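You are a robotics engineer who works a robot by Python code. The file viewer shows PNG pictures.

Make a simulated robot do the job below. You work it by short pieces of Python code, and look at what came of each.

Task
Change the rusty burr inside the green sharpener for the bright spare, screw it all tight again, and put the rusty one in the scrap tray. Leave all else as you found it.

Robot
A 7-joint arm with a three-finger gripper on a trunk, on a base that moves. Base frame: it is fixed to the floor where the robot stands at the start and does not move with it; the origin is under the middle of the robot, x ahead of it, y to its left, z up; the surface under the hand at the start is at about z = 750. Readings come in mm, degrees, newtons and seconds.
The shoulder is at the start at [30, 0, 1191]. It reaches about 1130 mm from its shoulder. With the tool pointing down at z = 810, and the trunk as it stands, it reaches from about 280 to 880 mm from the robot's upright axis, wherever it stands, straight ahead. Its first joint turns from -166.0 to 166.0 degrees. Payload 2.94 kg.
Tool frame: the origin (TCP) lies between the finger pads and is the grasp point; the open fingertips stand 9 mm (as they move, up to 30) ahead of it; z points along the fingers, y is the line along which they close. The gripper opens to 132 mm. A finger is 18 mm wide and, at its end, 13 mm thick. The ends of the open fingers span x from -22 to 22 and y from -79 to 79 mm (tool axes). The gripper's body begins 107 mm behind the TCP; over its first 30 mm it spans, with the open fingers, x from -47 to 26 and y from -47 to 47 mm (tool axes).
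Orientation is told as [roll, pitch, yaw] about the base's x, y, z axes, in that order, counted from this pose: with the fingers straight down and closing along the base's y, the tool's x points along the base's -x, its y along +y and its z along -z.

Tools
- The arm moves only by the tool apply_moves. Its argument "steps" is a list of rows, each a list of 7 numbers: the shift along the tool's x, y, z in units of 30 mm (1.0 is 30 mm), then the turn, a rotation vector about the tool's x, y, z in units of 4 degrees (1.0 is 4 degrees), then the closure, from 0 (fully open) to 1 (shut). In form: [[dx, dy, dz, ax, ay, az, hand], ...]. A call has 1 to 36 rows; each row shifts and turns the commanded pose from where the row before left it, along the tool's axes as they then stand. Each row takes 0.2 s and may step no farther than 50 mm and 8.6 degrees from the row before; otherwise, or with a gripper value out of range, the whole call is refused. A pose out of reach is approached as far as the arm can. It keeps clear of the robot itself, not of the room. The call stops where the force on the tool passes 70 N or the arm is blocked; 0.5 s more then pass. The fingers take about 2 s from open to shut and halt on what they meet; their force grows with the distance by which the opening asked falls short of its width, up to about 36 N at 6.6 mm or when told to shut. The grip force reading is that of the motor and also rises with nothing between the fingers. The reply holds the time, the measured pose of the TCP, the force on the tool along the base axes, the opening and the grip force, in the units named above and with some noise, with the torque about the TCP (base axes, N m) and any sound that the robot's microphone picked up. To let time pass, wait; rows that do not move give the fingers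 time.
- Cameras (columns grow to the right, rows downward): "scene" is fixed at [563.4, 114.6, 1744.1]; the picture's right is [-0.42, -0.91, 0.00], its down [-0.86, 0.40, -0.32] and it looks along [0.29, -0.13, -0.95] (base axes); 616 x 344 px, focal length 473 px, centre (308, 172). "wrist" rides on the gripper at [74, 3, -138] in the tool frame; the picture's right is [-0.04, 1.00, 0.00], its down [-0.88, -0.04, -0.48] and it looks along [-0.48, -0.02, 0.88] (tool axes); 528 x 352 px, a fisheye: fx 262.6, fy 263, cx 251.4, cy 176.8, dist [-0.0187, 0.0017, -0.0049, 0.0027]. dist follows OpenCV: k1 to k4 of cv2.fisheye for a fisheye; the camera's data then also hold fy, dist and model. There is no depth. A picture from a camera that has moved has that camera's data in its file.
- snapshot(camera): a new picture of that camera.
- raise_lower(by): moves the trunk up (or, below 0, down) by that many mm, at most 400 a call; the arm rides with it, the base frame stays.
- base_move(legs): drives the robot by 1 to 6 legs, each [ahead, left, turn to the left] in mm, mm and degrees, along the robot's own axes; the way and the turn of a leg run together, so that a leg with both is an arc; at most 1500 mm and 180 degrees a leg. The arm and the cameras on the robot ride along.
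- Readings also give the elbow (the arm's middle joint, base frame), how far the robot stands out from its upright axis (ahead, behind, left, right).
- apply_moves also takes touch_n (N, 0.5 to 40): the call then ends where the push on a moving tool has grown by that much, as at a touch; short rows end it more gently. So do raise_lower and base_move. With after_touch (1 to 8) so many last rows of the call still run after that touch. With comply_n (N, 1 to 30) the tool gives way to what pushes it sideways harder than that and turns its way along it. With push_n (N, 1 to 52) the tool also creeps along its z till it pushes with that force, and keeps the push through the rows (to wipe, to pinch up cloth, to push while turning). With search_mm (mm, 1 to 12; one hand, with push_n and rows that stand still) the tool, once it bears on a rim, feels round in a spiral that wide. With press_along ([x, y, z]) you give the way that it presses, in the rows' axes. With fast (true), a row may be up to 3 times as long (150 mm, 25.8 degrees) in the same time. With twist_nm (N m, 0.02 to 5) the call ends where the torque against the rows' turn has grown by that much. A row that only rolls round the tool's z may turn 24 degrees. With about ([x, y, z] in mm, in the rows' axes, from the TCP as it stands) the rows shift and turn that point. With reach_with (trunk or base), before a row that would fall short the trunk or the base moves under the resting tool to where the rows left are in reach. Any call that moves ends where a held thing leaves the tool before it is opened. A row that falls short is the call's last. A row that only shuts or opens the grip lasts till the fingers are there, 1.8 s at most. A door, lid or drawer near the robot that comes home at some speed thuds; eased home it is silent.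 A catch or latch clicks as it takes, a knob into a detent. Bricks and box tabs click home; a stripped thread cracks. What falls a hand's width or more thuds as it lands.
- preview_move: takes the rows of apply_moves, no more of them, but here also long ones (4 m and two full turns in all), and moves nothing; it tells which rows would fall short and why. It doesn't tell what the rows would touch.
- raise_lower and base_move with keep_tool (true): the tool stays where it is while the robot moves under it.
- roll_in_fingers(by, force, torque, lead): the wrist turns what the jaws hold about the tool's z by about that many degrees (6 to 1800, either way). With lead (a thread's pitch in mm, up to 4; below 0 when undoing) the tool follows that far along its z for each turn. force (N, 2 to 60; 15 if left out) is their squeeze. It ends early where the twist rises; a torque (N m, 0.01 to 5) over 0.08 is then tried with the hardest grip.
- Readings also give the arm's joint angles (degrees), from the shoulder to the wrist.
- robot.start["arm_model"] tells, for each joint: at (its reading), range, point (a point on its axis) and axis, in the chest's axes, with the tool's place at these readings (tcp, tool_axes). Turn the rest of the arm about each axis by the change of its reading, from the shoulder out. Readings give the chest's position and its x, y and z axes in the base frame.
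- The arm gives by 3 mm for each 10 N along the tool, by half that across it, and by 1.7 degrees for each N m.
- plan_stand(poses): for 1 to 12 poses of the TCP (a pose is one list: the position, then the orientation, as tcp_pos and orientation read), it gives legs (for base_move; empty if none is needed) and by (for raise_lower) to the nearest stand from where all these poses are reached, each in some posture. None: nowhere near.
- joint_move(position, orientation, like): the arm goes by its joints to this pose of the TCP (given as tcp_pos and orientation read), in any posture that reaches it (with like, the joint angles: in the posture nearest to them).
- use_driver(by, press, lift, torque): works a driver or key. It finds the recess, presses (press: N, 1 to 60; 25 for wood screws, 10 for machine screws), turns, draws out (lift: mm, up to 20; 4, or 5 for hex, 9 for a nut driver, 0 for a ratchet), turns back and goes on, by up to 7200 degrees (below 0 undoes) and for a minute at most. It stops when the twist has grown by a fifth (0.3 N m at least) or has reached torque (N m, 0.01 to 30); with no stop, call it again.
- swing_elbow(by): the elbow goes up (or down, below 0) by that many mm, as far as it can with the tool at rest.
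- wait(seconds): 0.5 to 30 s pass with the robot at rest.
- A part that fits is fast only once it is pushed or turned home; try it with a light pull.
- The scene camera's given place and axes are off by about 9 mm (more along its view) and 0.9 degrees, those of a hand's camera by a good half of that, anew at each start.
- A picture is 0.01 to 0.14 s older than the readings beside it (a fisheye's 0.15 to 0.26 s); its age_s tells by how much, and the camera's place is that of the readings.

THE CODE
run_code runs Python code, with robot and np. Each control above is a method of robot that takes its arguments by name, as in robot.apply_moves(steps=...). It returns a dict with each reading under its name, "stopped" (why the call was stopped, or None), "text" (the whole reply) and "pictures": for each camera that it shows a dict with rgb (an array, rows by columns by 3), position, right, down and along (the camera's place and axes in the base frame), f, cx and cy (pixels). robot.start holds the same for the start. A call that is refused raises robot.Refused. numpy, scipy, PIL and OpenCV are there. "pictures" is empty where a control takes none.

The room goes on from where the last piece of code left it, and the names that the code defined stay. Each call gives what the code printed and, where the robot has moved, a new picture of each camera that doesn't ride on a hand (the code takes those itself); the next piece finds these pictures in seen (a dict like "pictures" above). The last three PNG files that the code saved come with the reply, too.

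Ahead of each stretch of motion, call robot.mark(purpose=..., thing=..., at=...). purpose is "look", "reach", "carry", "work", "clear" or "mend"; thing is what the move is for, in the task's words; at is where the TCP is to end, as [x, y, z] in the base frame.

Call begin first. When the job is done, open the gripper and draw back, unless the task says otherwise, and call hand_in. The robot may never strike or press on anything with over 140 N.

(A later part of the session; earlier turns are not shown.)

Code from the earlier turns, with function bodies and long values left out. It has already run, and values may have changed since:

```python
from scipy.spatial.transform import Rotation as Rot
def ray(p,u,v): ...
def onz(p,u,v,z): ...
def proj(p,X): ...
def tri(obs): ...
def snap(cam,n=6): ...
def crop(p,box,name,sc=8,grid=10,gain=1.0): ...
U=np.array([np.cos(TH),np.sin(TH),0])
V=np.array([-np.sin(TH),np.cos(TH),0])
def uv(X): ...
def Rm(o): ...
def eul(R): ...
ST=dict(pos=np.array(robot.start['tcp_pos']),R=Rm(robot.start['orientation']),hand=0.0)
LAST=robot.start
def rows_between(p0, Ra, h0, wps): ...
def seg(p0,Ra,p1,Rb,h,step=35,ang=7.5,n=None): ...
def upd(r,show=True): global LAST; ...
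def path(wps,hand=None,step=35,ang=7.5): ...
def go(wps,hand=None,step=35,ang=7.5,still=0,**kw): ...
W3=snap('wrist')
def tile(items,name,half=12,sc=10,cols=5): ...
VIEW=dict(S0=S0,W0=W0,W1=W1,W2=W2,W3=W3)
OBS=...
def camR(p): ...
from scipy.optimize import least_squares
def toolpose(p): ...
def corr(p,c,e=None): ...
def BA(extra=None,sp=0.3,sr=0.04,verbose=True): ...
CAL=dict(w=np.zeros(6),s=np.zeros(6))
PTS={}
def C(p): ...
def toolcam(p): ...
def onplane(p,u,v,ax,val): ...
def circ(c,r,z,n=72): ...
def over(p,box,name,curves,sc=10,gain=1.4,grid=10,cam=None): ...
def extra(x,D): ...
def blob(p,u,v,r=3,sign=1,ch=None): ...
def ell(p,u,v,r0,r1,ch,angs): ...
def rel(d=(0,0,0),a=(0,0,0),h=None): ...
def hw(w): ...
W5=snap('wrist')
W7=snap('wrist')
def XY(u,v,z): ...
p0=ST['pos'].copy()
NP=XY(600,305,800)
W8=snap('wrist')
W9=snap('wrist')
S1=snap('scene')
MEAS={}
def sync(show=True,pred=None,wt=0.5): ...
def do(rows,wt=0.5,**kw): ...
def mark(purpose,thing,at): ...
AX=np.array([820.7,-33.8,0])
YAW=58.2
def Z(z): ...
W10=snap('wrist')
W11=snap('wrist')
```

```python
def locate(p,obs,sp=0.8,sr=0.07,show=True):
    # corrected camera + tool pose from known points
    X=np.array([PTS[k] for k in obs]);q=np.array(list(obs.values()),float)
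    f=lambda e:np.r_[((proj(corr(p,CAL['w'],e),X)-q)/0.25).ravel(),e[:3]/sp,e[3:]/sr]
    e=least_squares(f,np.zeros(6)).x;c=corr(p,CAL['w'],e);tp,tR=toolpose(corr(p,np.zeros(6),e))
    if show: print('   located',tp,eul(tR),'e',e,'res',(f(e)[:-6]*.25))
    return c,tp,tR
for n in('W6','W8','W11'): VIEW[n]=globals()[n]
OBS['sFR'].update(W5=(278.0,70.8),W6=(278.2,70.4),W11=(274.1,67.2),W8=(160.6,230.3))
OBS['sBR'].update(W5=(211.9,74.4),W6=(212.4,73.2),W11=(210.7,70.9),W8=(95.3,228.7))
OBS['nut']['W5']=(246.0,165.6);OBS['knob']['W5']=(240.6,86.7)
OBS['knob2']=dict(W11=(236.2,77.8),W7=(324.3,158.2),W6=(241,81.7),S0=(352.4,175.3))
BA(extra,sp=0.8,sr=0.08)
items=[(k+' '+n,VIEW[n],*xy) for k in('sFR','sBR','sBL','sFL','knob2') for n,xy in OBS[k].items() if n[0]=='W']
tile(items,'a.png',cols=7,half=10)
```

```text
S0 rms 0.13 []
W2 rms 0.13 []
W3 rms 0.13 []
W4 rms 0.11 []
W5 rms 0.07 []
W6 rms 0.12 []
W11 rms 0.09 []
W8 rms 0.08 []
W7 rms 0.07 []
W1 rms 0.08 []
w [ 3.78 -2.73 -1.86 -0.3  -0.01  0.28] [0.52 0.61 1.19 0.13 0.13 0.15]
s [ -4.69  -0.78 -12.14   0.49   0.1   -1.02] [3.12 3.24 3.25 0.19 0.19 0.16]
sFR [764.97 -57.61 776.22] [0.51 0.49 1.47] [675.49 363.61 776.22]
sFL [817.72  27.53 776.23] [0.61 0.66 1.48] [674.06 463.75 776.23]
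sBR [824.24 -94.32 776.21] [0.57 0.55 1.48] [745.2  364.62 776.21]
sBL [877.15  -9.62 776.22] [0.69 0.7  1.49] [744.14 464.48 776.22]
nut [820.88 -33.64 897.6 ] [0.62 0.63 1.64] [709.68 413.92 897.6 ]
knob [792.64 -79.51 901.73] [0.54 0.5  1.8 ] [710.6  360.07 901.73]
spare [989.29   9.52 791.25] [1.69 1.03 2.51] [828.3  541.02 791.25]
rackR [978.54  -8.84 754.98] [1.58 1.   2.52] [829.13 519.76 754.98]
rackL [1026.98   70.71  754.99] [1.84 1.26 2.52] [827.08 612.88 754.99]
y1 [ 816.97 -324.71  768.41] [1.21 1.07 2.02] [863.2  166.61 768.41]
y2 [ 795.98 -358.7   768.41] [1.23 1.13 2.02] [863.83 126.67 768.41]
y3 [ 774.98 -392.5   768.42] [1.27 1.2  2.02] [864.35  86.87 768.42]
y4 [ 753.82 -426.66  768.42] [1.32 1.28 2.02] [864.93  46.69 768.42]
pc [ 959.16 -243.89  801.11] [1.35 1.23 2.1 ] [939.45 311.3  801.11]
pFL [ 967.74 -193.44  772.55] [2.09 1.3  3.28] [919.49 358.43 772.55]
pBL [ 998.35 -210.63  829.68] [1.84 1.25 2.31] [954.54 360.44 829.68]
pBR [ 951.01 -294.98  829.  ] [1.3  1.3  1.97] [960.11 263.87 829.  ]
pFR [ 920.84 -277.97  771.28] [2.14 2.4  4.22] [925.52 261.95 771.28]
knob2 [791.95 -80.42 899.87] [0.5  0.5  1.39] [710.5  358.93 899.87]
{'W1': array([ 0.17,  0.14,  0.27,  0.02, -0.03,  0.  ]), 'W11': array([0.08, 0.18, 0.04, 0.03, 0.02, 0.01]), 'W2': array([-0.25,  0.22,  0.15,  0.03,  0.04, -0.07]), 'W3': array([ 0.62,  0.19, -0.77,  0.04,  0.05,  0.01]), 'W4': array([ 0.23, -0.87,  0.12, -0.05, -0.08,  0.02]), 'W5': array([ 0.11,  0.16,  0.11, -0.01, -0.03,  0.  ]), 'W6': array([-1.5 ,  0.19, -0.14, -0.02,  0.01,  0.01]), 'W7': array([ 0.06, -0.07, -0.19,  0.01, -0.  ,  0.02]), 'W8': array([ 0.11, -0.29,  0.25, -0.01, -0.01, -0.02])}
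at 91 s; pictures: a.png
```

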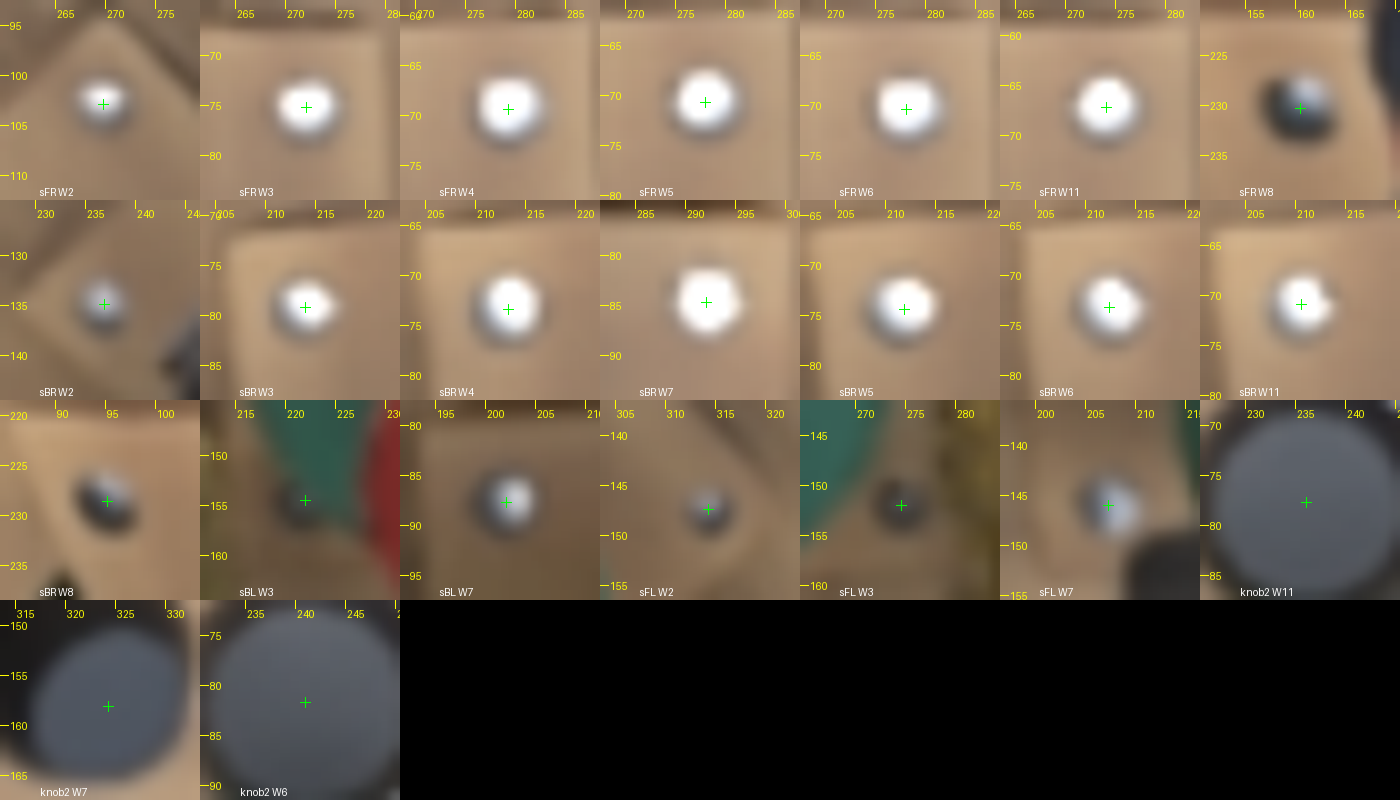

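```python
AX=np.array([820.95,-33.6,0]);YAW=58.15
TH=np.radians(YAW-90);U=np.array([np.cos(TH),np.sin(TH),0]);V=np.array([-np.sin(TH),np.cos(TH),0])
def L(a,b,z): return AX+U*a+V*b+Z(z)
def loc(X): return np.array([(X-AX)@U,(X-AX)@V,X[2]])
def onV(c,u,v,b):
    o,d=ray(c,u,v);return loc(o+d*(b-(o-AX)@V)/(d@V))
def onU(c,u,v,a):
    o,d=ray(c,u,v);return loc(o+d*(a-(o-AX)@U)/(d@U))
def vobs(n): return {k:OBS[k][n] for k in OBS if n in OBS[k] and k in PTS}
c11,tp,tR=locate(W11,vobs('W11'));c7,_,_=locate(W7,vobs('W7'));c8,_,_=locate(W8,vobs('W8'));c5,tp5,_=locate(W5,vobs('W5'))
print('tool',loc(tp),loc(tp5))
print('hub top',onV(c11,242.3,146.3,0),'near top',onV(c11,241.5,136,-9),'far top',onV(c11,243,156.5,9),'near bottom',onV(c11,251.5,130,-9),'stud',onV(c11,243,150.5,0))
print('corners',[loc(onz(c11,*q,883.5)) for q in((229.7,136.3),(253.3,135.3),(254.7,155.7),(231.7,157.5))])
print('W7 side top',onU(c7,245,139.5,9),'bottom',onU(c7,245,133.3,9),'boss base',onU(c7,246,126,11),'shoulder',onU(c7,246,106,28),'arm top',onU(c7,300,135.5,7))
crop(W8,(40,195,200,335),'a.png',8,gain=1.6)
im=crop(W3,(0,120,150,330),None,7,0,1.3).rotate(-115,expand=True);im.save('b.png')
```

```text
located [819.3  -30.58 930.97] [ 0.1  -0.1  57.99] e [0.09 0.19 0.04 0.03 0.02 0.01] res [ 0.1  -0.03  0.12  0.08 -0.12 -0.01]
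   located [821.35 -32.7  927.5 ] [  0.25   0.83 148.98] e [ 0.06 -0.08 -0.22  0.01 -0.    0.02] res [ 0.07 -0.07 -0.07  0.01 -0.07  0.13  0.05 -0.05]
   located [669.3  -67.49 799.85] [ 0.03 -0.05 57.98] e [ 0.09 -0.32  0.29 -0.   -0.01 -0.02] res [ 0.05  0.07 -0.1  -0.07]
   located [820.65 -34.44 918.01] [ 0.38 -0.01 58.25] e [ 0.1   0.16  0.12 -0.01 -0.03  0.  ] res [-0.09  0.03 -0.12 -0.03  0.04  0.02  0.08 -0.  ]
tool [ -3.     1.7  930.97] [  0.19  -0.87 918.01]
hub top [  0.03   0.   881.93] near top [  0.01  -9.   883.46] far top [  0.09   9.   881.1 ] near bottom [ -7.55  -9.   870.56] stud [ -0.72   0.   890.26]
corners [array([  8.88,  -9.3 , 883.5 ]), array([ -8.85,  -9.1 , 883.5 ]), array([ -9.14,   7.72, 883.5 ]), array([  8.8 ,   8.28, 883.5 ])]
W7 side top [  9.     1.5  881.88] bottom [  9.     1.74 867.17] boss base [ 11.     1.05 853.65] shoulder [ 28.     0.39 851.97] arm top [  7.   -42.14 870.1 ]
at 91 s; pictures: a.png, b.png
```

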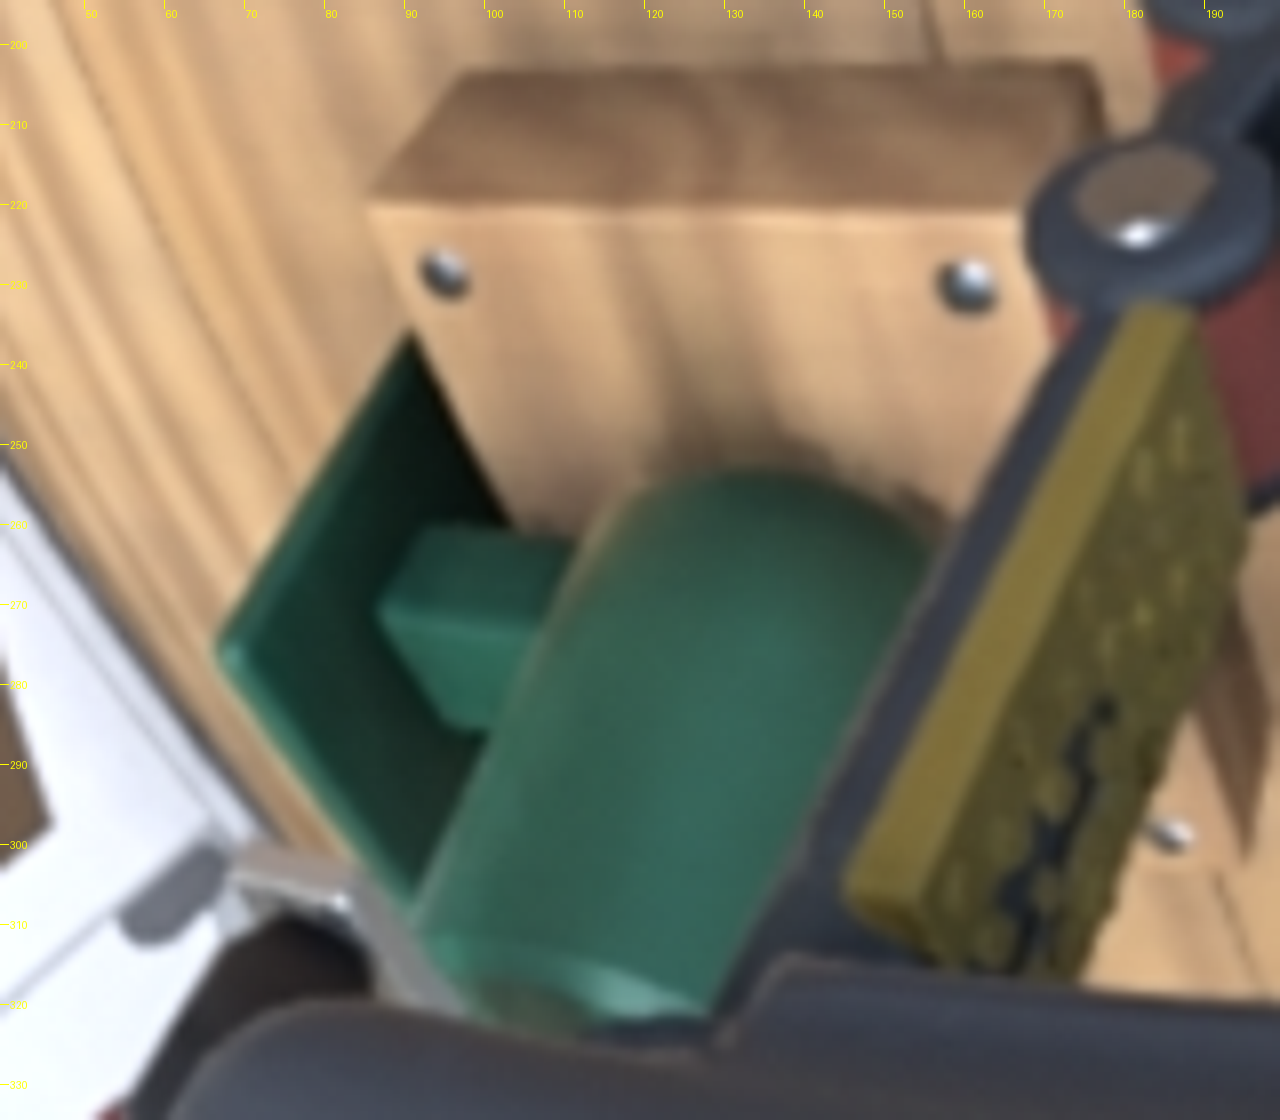

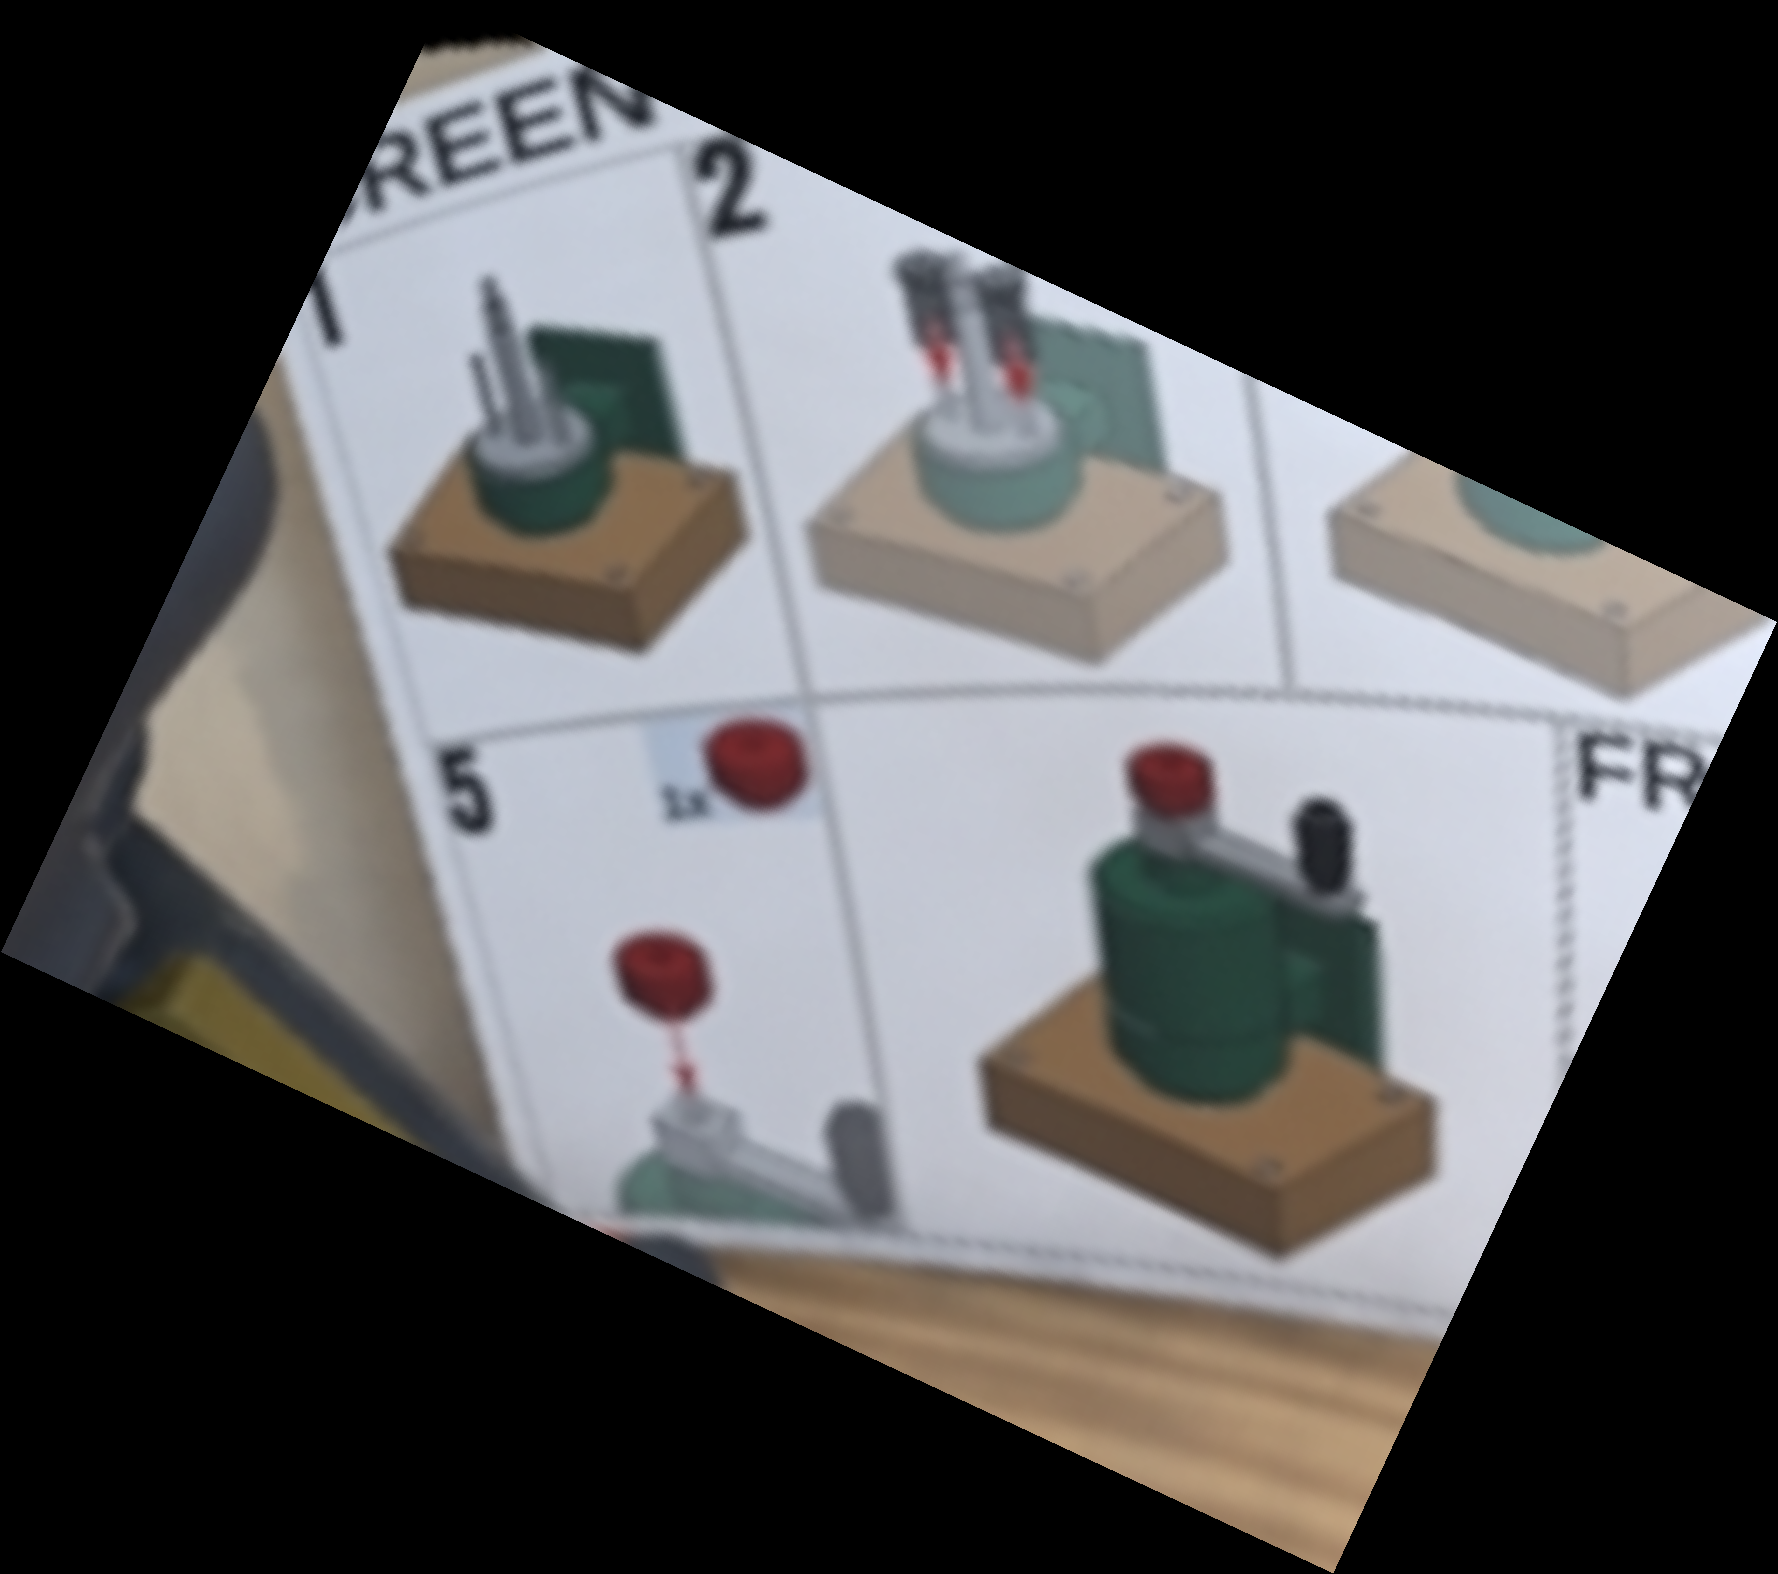

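```python
def Ry(a): return Rot.from_euler('y',a,degrees=True).as_matrix()
RV=Rm([0,0,YAW])
ST['pos']=tp.copy()
Rt=RV@Ry(-2.4);tg=L(0,0,876.5)-Rt@np.array([0,0,26])
mark('reach','crank',tg)
r=do(path([(tg,Rt,hw(28),8)])+[rel(h=hw(28))],touch_n=5)
def screws(p,keys=('sFR','sBR'),ref=None):
    # find block screws by template match against the W5/W3 appearance, near their predicted place
    out={}
    for k in keys:
        rn=ref or ('W5' if 'W5' in OBS[k] else 'W3');ru,rv=OBS[k][rn]
        u,v=proj(C(p),PTS[k])[0]
        g=lambda q:q['rgb'].mean(2).astype(np.float32)
        s=np.linalg.norm(PTS[k]-VIEW[rn]['position'])/np.linalg.norm(PTS[k]-p['position'])
        from scipy.ndimage import map_coordinates as mc
        yy,xx=np.mgrid[-5:5.1:.5,-5:5.1:.5];t=mc(g(VIEW[rn]),[rv+yy,ru+xx],order=1);t=(t-t.mean())/t.std();G=g(p)
        def sc(a,b):
            w=mc(G,[b+yy*s,a+xx*s],order=1);return ((w-w.mean())/w.std()*t).mean()
        best=max((sc(u+a,v+b),u+a,v+b) for a in np.arange(-4,4.1,.5) for b in np.arange(-4,4.1,.5))
        best=max((sc(best[1]+a,best[2]+b),best[1]+a,best[2]+b) for a in np.arange(-.4,.41,.1) for b in np.arange(-.4,.41,.1))
        if best[0]>0.7: out[k]=best[1:]
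        else: print('   weak',k,best)
    return out
def look(name,keys=('sFR','sBR'),setpos=True):
    p=snap('wrist');globals()[name]=p;VIEW[name]=p
    a,A=toolpose(p);p['position']=p['position']+(np.array(LAST['tcp_pos'])-a)/2
    o=screws(p,keys) if keys else {}
    if o:
        c,tp,tR=locate(p,o,sp=0.6);print('   local',loc(tp))
    else: c=C(p);tp,tR=toolpose(p)
    p['cam'],p['tp'],p['tR']=c,tp,tR
    if setpos: ST['pos']=tp.copy()
    return p
look('W12');crop(W12,(190,55,310,195),'a.png',8,gain=1.2)
print('hub in tool',W12['tR'].T@(L(0,0,876.5)-W12['tp']))
```

```text
time: 93.5 | tcp_pos: [821.8, -36.4, 905.9] | orientation: [-0.4, -2.3, 58.4] | contact_force: [0.3, 0.2, 0.2] | ft_torque: [0.01, 0.03, 0.02] | gripper_width: 27.5 | grip_force: 0.0 | joint angles: [3.0, 19.2, 36.0, 90.6, 3.6, 32.6, -64.5] | joints allow a turn about the tool's z of: [230.0, -100.0]
   meas [820.82 -36.85 905.41] [-0.34 -2.27 58.4 ] ('pred', array([820.38, -34.52, 902.48]), array([ 0.  , -2.4 , 58.15]))
   located [821.08 -37.52 905.2 ] [-0.31 -2.22 58.39] e [ 0.22 -0.57 -0.18 -0.04 -0.01 -0.02] res [-0.14  0.08  0.04 -0.15]
   local [  2.18  -3.26 905.2 ]
hub in tool [-2.16  2.33 28.79]
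at 94 s; pictures: scene, a.png
```

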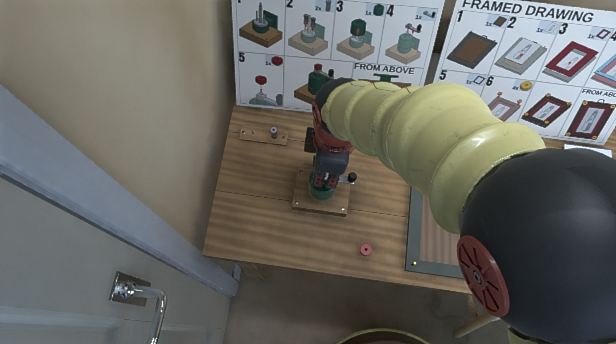

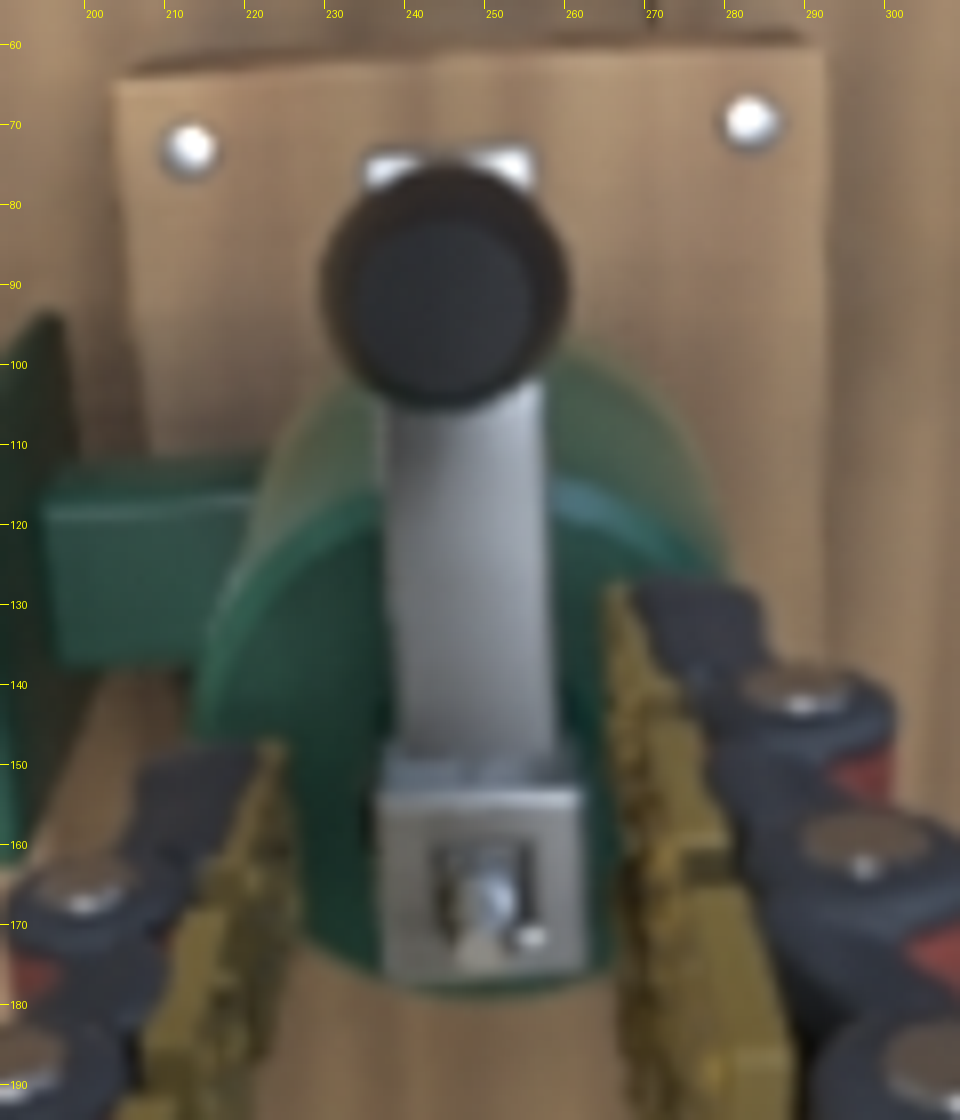

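```python
ST['pos']=np.array([821.4,-37.6,904.5]);ST['R']=Rm([-0.15,-2.35,58.25])
mark('reach','crank',tg)
r=do(path([(tg,Rt,hw(28),2.5)])+[rel(h=hw(22))]+[rel(h=hw(15))]*4,wt=0.25)
look('W13',setpos=False);crop(W13,(190,55,310,195),'a.png',8,gain=1.2)
print('hub in tool',W13['tR'].T@(L(0,0,876.5)-W13['tp']))
```

```text
time: 95.8 | tcp_pos: [820.8, -33.7, 903.8] | orientation: [-0.2, -2.4, 58.3] | contact_force: [1.4, -1.0, 0.8] | mean force: [1.41, -0.35, 0.83] | ft_torque: [0.0, -0.04, -0.01] | gripper_width: 17.8 | grip_force: 14.1 | joint angles: [2.7, 19.4, 36.1, 90.6, 3.8, 32.5, -64.4] | joints allow a turn about the tool's z of: [230.0, -100.0]
   meas [821.   -33.68 903.45] [-0.19 -2.35 58.29] ('pred', array([820.38, -34.52, 902.48]), array([ 0.  , -2.4 , 58.15]))
   located [820.79 -33.4  903.33] [-0.16 -2.3  58.29] e [-0.18  0.24 -0.12  0.01  0.01  0.  ] res [-0.06 -0.01  0.11  0.02]
   local [ -0.24   0.08 903.33]
hub in tool [ 1.16 -0.17 26.81]
at 96 s; pictures: scene, a.png
```

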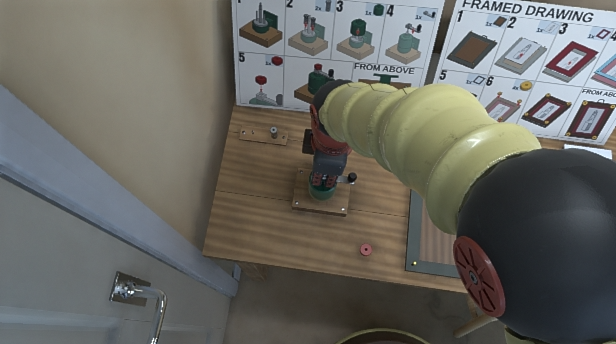

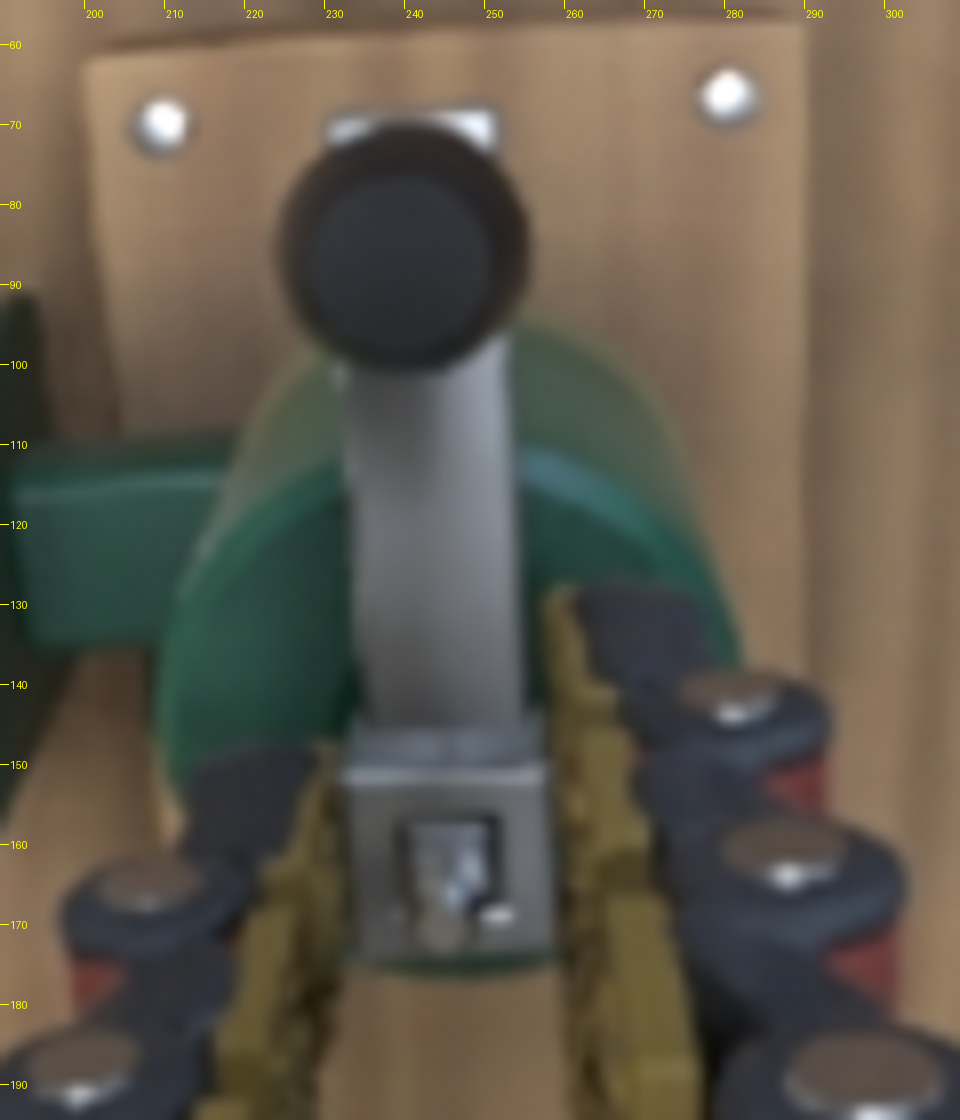

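```python
mark('carry','crank',L(0,0,935))
r=do([rel(h=hw(11))]+path([(L(0,0.3,905),RV,hw(11),1.5),(L(0,0.3,915),RV,hw(11),4),(L(0,0.3,935),RV,hw(11),5)]),wt=0.25,touch_n=10)
look('W14',setpos=False);crop(W14,(190,55,310,195),'a.png',8,gain=1.2)
```

```text
time: 98.6 | tcp_pos: [821.7, -32.3, 935.3] | orientation: [0.0, 0.1, 58.2] | contact_force: [-0.3, 0.1, -0.1] | ft_torque: [0.02, -0.01, -0.01] | gripper_width: 17.8 | grip_force: 35.7 | joint angles: [1.6, 17.8, 34.1, 90.6, 0.0, 37.3, -59.9] | joints allow a turn about the tool's z of: [230.0, -110.0]
   meas [821.44 -31.53 934.37] [ 0.02  0.15 58.23] ('pred', array([821.11, -33.35, 935.  ]), array([ 0.  ,  0.  , 58.15]))
   located [821.12 -31.54 934.  ] [ 0.05  0.21 58.26] e [-0.27 -0.01 -0.35 -0.    0.02 -0.  ] res [-0.25  0.02  0.29 -0.06]
   local [ -0.94   1.84 934.  ]
at 99 s; pictures: scene, a.png
```

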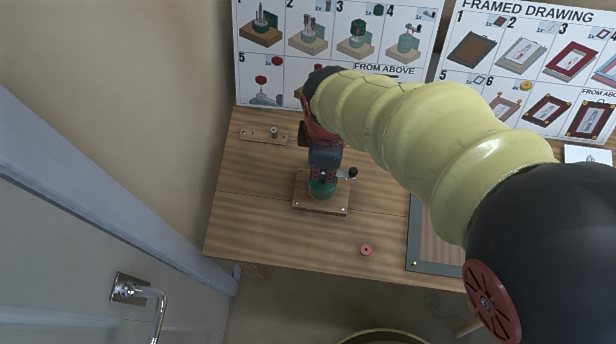

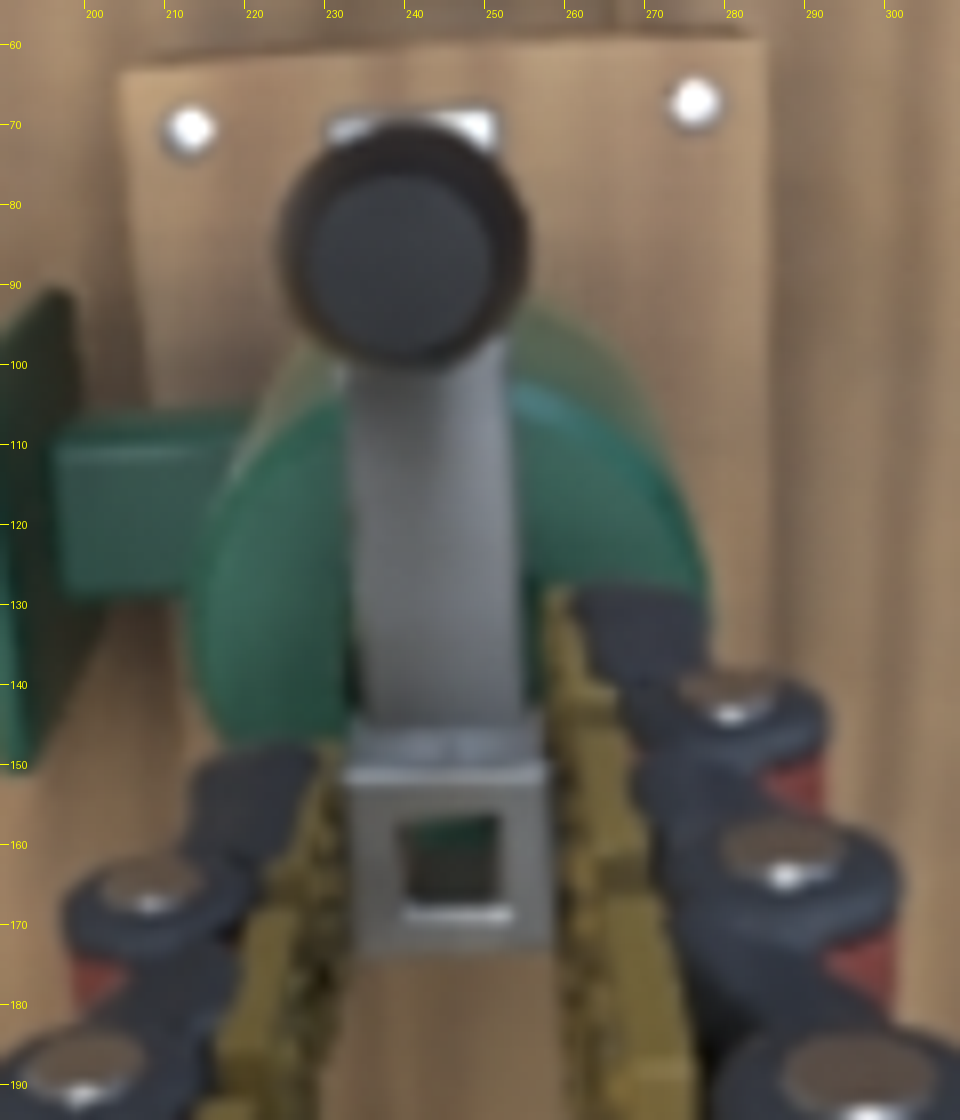

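```python
mark('carry','crank',L(-112,5,784))
r=do(path([(L(-60,3,938),RV),(L(-100,5,915),RV),(L(-112,5,870),RV),(L(-112,5,815),RV,None,28),(L(-112,5,797),RV,None,10)]),wt=0.25)
r=do([rel((0,0,3))]*2+[rel((0,0,1.5))]*9,touch_n=2.5)
look('W15',keys=(),setpos=False);crop(W15,(0,0,528,352),'w.png',3,20)
```

```text
time: 101.1 | tcp_pos: [730.5, 29.4, 795.5] | orientation: [0.1, 0.1, 58.2] | contact_force: [-0.3, -0.4, -0.8] | ft_torque: [0.0, -0.02, -0.01] | gripper_width: 17.8 | grip_force: 36.0 | joint angles: [-5.6, 21.5, 45.3, 96.0, 0.0, 17.1, -52.8] | joints allow a turn about the tool's z of: [220.0, -120.0]
   meas [730.2   29.56 795.26] [ 0.1   0.12 58.21] ('pred', array([728.45,  29.75, 797.  ]), array([ 0.  ,  0.  , 58.15]))
time: 103.4 | tcp_pos: [728.8, 30.3, 784.3] | orientation: [0.1, 0.1, 58.2] | contact_force: [-0.2, 0.1, -0.5] | ft_torque: [0.01, -0.01, -0.02] | gripper_width: 17.8 | grip_force: 36.3 | joint angles: [-5.7, 22.8, 45.8, 95.3, 0.0, 16.0, -52.7] | joints allow a turn about the tool's z of: [220.0, -120.0] | stopped in row 9: the force on the tool changed by as much as was asked; the commanded pose now lies on the row's line, as far along as the tool got
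   meas [728.95  29.92 783.7 ] [ 0.05  0.13 58.2 ]
at 103 s; pictures: scene, w.png
```

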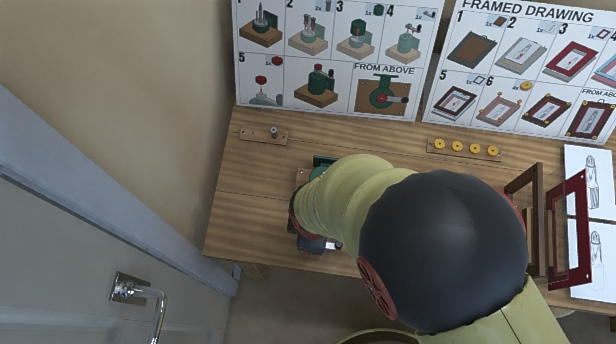

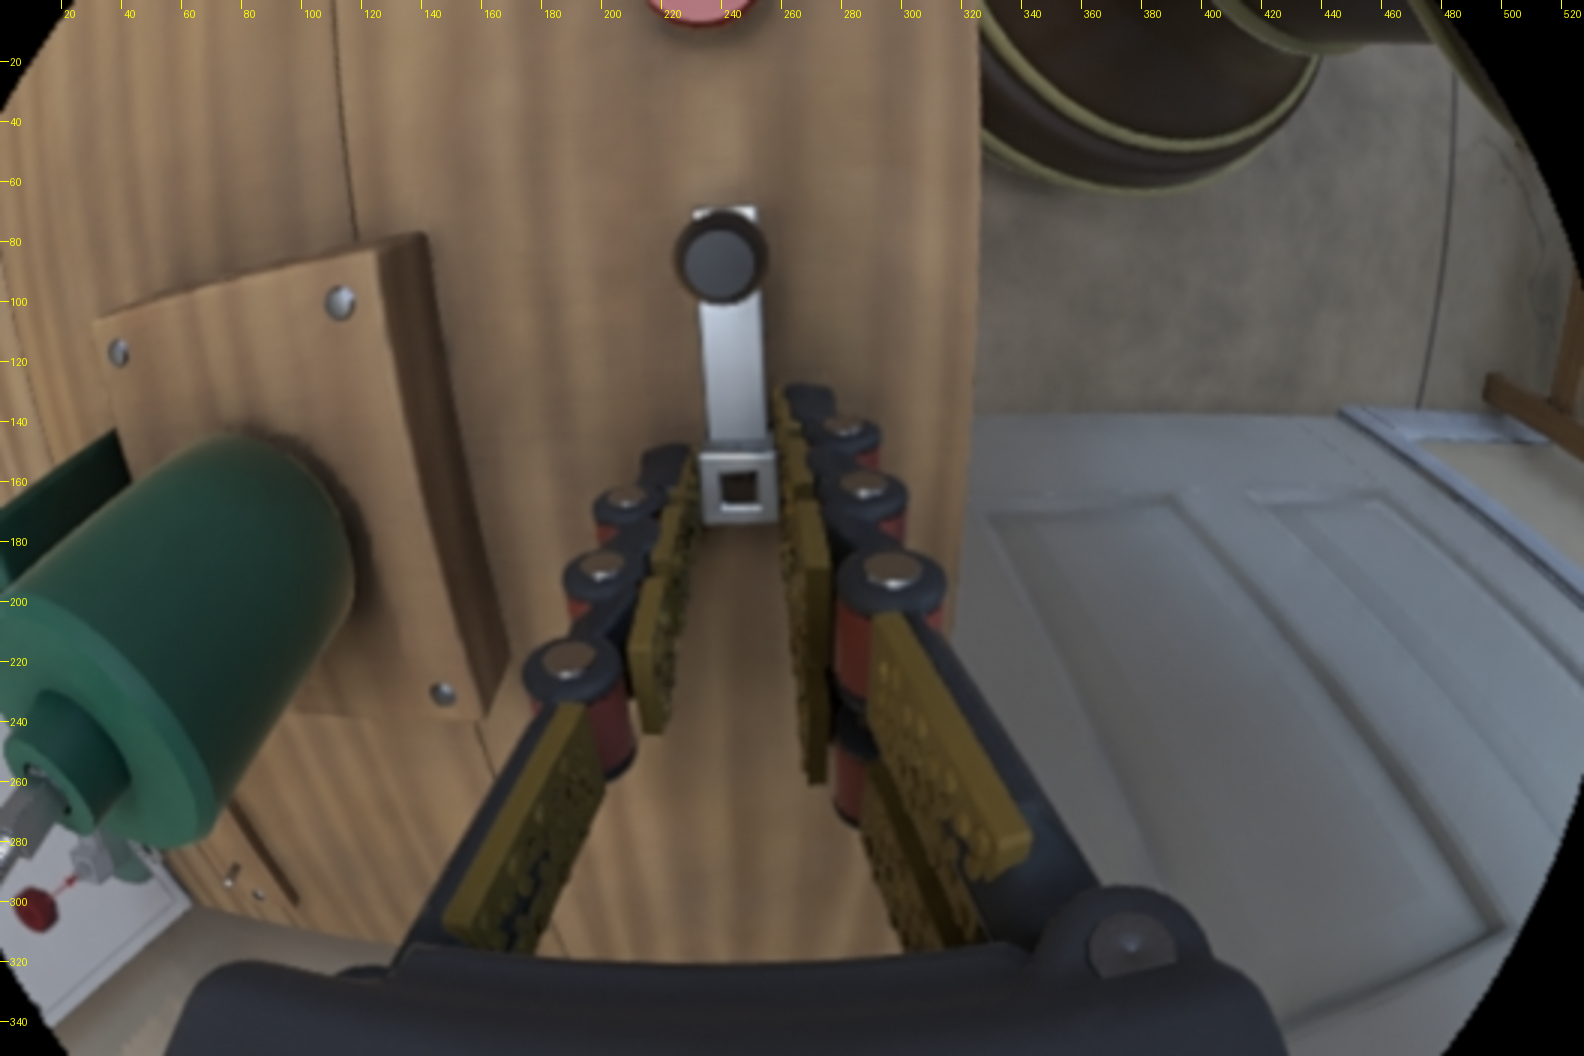

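```python
CRANK_T=(ST['pos'].copy(),ST['R'].copy())
c15,tp15,_=locate(W15,dict(sFR=(113.2,100.2),sBR=(39.2,117.2),sFL=(147.5,231)));W15['cam']=c15
cur=[circ(AX,28,851),circ(AX,11,869),circ(AX,11,857),circ(AX,28,781),circ(AX,6,869)]
over(W15,(0,120,140,320),'b.png',cur,6,1.6,cam=c15)
print('plate',[loc(tri([(c7,*a),(c11,*b)])[0]) for a,b in(((273.5,66),(183,101)),)],loc(tri([(c7,273.5,66),(c5,182.5,106.5)])[0]))
mark('clear','crank',ST['pos']+Z(30))
r=do([rel(h=hw(30)),rel(h=hw(30)),rel((0,0,-8),h=hw(30)),rel((0,0,-22),h=hw(30))],wt=0.25)
look('W16',keys=(),setpos=False);crop(W16,(190,40,310,195),'c.png',6,gain=1.2)
mark('reach','green cover',L(0,0,905))
r=do(path([(L(-108,5,895),RV,hw(40)),(L(-65,2,935),RV,hw(60)),(L(0,0,935),RV,hw(72)),(L(0,0,900),RV,hw(72),12)])+[rel(h=hw(72))],wt=0.25)
look('W17',setpos=False);crop(W17,(170,45,320,195),'a.png',7,gain=1.2)
```

```text
located [727.9   30.57 782.17] [ 0.06  0.17 58.2 ] e [-0.89  0.6  -1.51  0.02  0.06  0.  ] res [-0.18  0.2   0.19 -0.26  0.15 -0.03]
plate [array([ 58.99, -26.12, 817.36])] [ 59.08 -26.06 818.24]
time: 105.2 | tcp_pos: [730.7, 30.2, 810.5] | orientation: [0.2, -0.3, 58.2] | contact_force: [0.5, -0.2, -0.5] | ft_torque: [0.01, -0.01, 0.01] | gripper_width: 29.4 | grip_force: 0.1 | joint angles: [-5.5, 19.4, 44.7, 97.3, 1.2, 18.3, -54.0] | joints allow a turn about the tool's z of: [220.0, -120.0]
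   meas [729.7   30.47 811.14] [ 0.19 -0.26 58.21] ('pred', array([729.  ,  29.96, 813.7 ]), array([ 0.05,  0.13, 58.2 ]))
time: 107.8 | tcp_pos: [821.8, -33.8, 899.1] | orientation: [-0.1, -0.4, 58.3] | contact_force: [0.3, 0.3, 0.7] | ft_torque: [0.0, 0.0, 0.01] | gripper_width: 71.6 | grip_force: 0.0 | joint angles: [1.8, 20.3, 36.0, 89.6, 0.6, 33.6, -60.7] | joints allow a turn about the tool's z of: [230.0, -110.0]
   meas [821.78 -32.96 899.47] [-0.08 -0.33 58.29] ('pred', array([820.95, -33.6 , 900.  ]), array([ 0.  ,  0.  , 58.15]))
   located [821.43 -32.75 899.33] [-0.05 -0.26 58.28] e [-0.3   0.19 -0.14  0.01  0.02 -0.  ] res [-0.05  0.03  0.12 -0.03]
   local [ -0.04   0.97 899.33]
at 108 s; pictures: scene, b.png, c.png, a.png
```

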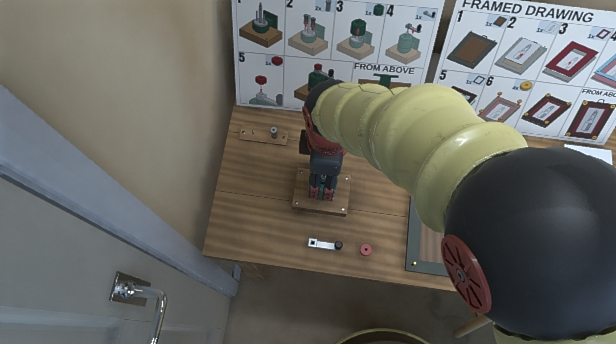

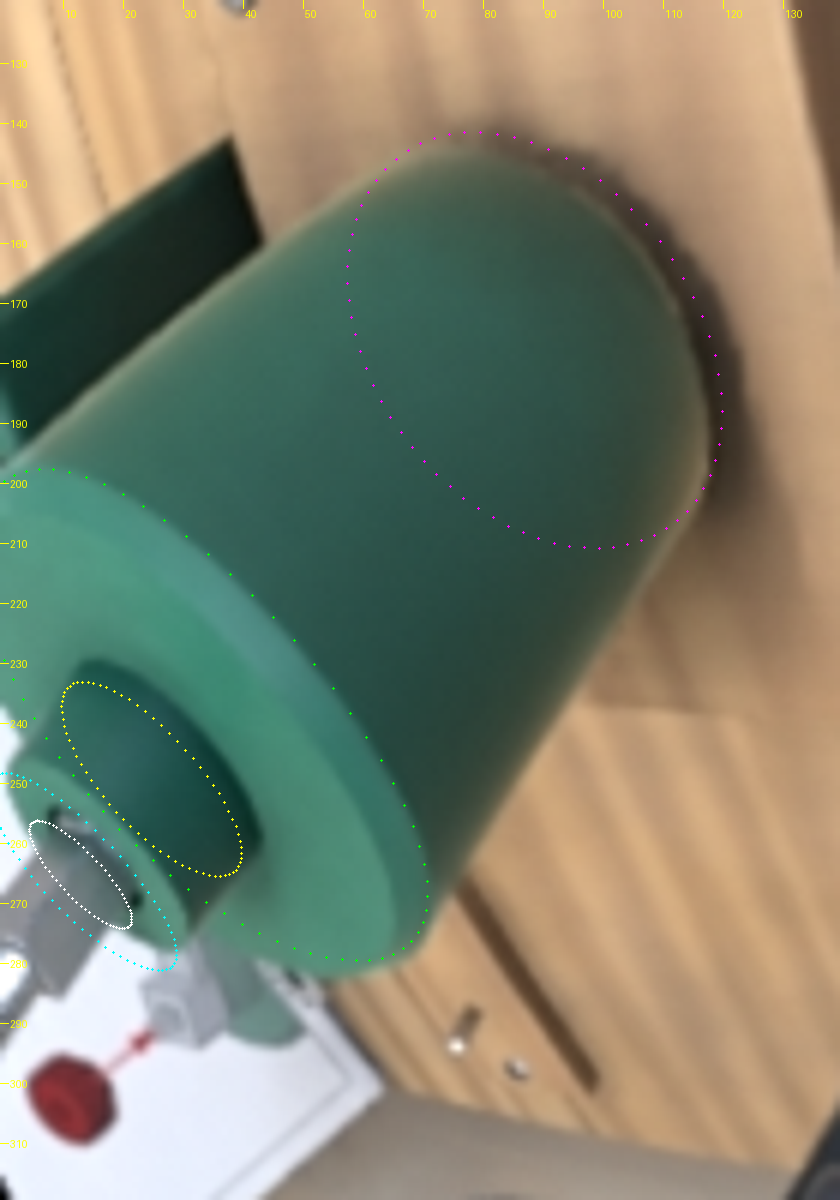

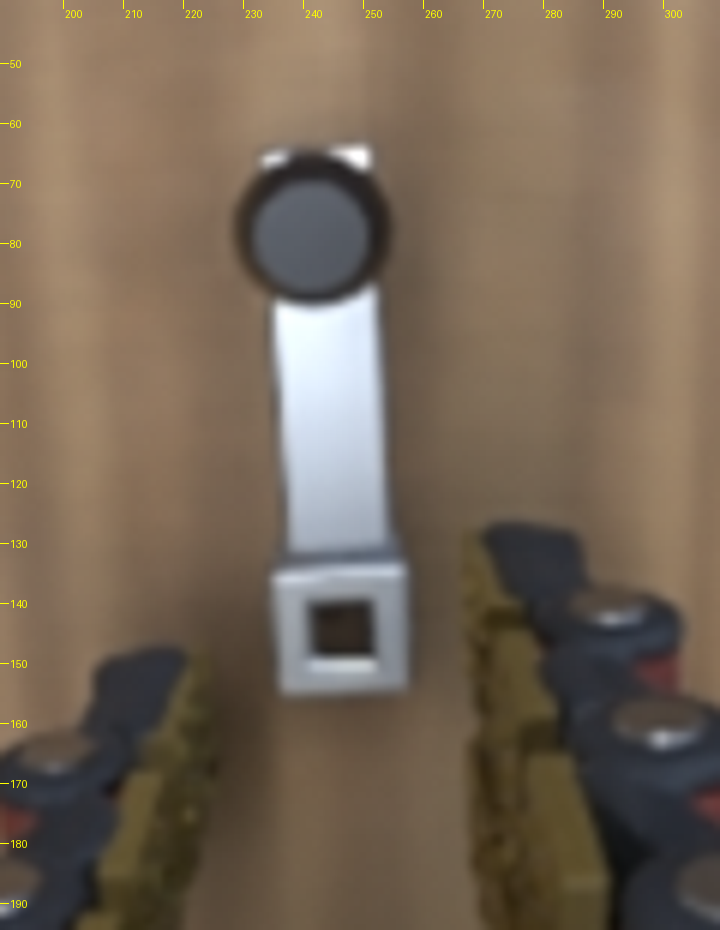

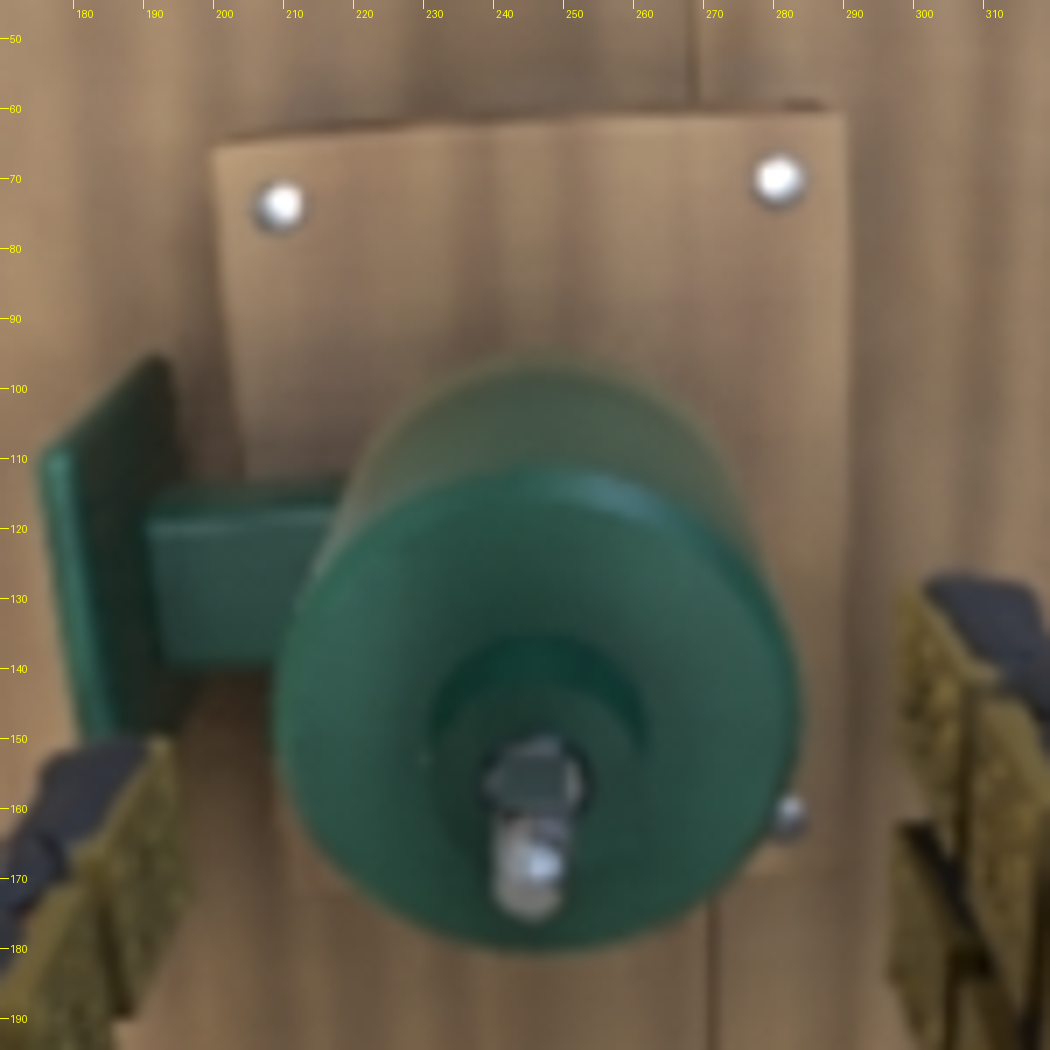

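```python
mark('reach','green cover',L(0,0,858))
r=do(path([(L(0,0,866),RV,hw(70),12),(L(0,0,858),RV,hw(66),4)])+[rel(h=hw(60))]+[rel(h=hw(52))]*4,wt=0.25)
look('W18',setpos=False);crop(W18,(170,45,320,230),'a.png',6,gain=1.2)
print('axis in tool',W18['tR'].T@(L(0,0,840)-W18['tp']))
```

```text
time: 110.9 | tcp_pos: [821.1, -34.1, 857.5] | orientation: [-0.1, 0.0, 58.0] | contact_force: [3.0, -1.8, 0.4] | mean force: [1.75, -1.22, 1.01] | ft_torque: [-0.01, -0.01, 0.0] | gripper_width: 56.7 | grip_force: 20.5 | joint angles: [1.8, 24.0, 37.5, 87.9, 0.1, 30.2, -60.1] | joints allow a turn about the tool's z of: [230.0, -110.0]
   meas [820.81 -33.75 858.01] [-0.07  0.03 58.03] ('pred', array([820.95, -33.6 , 858.  ]), array([ 0.  ,  0.  , 58.15]))
   located [820.88 -33.72 858.11] [-0.04  0.05 58.06] e [ 0.06  0.03  0.09  0.   -0.   -0.  ] res [ 0.03  0.01 -0.04  0.  ]
   local [  0.    -0.14 858.11]
axis in tool [-0.15  0.01 18.11]
at 111 s; pictures: scene, a.png
```

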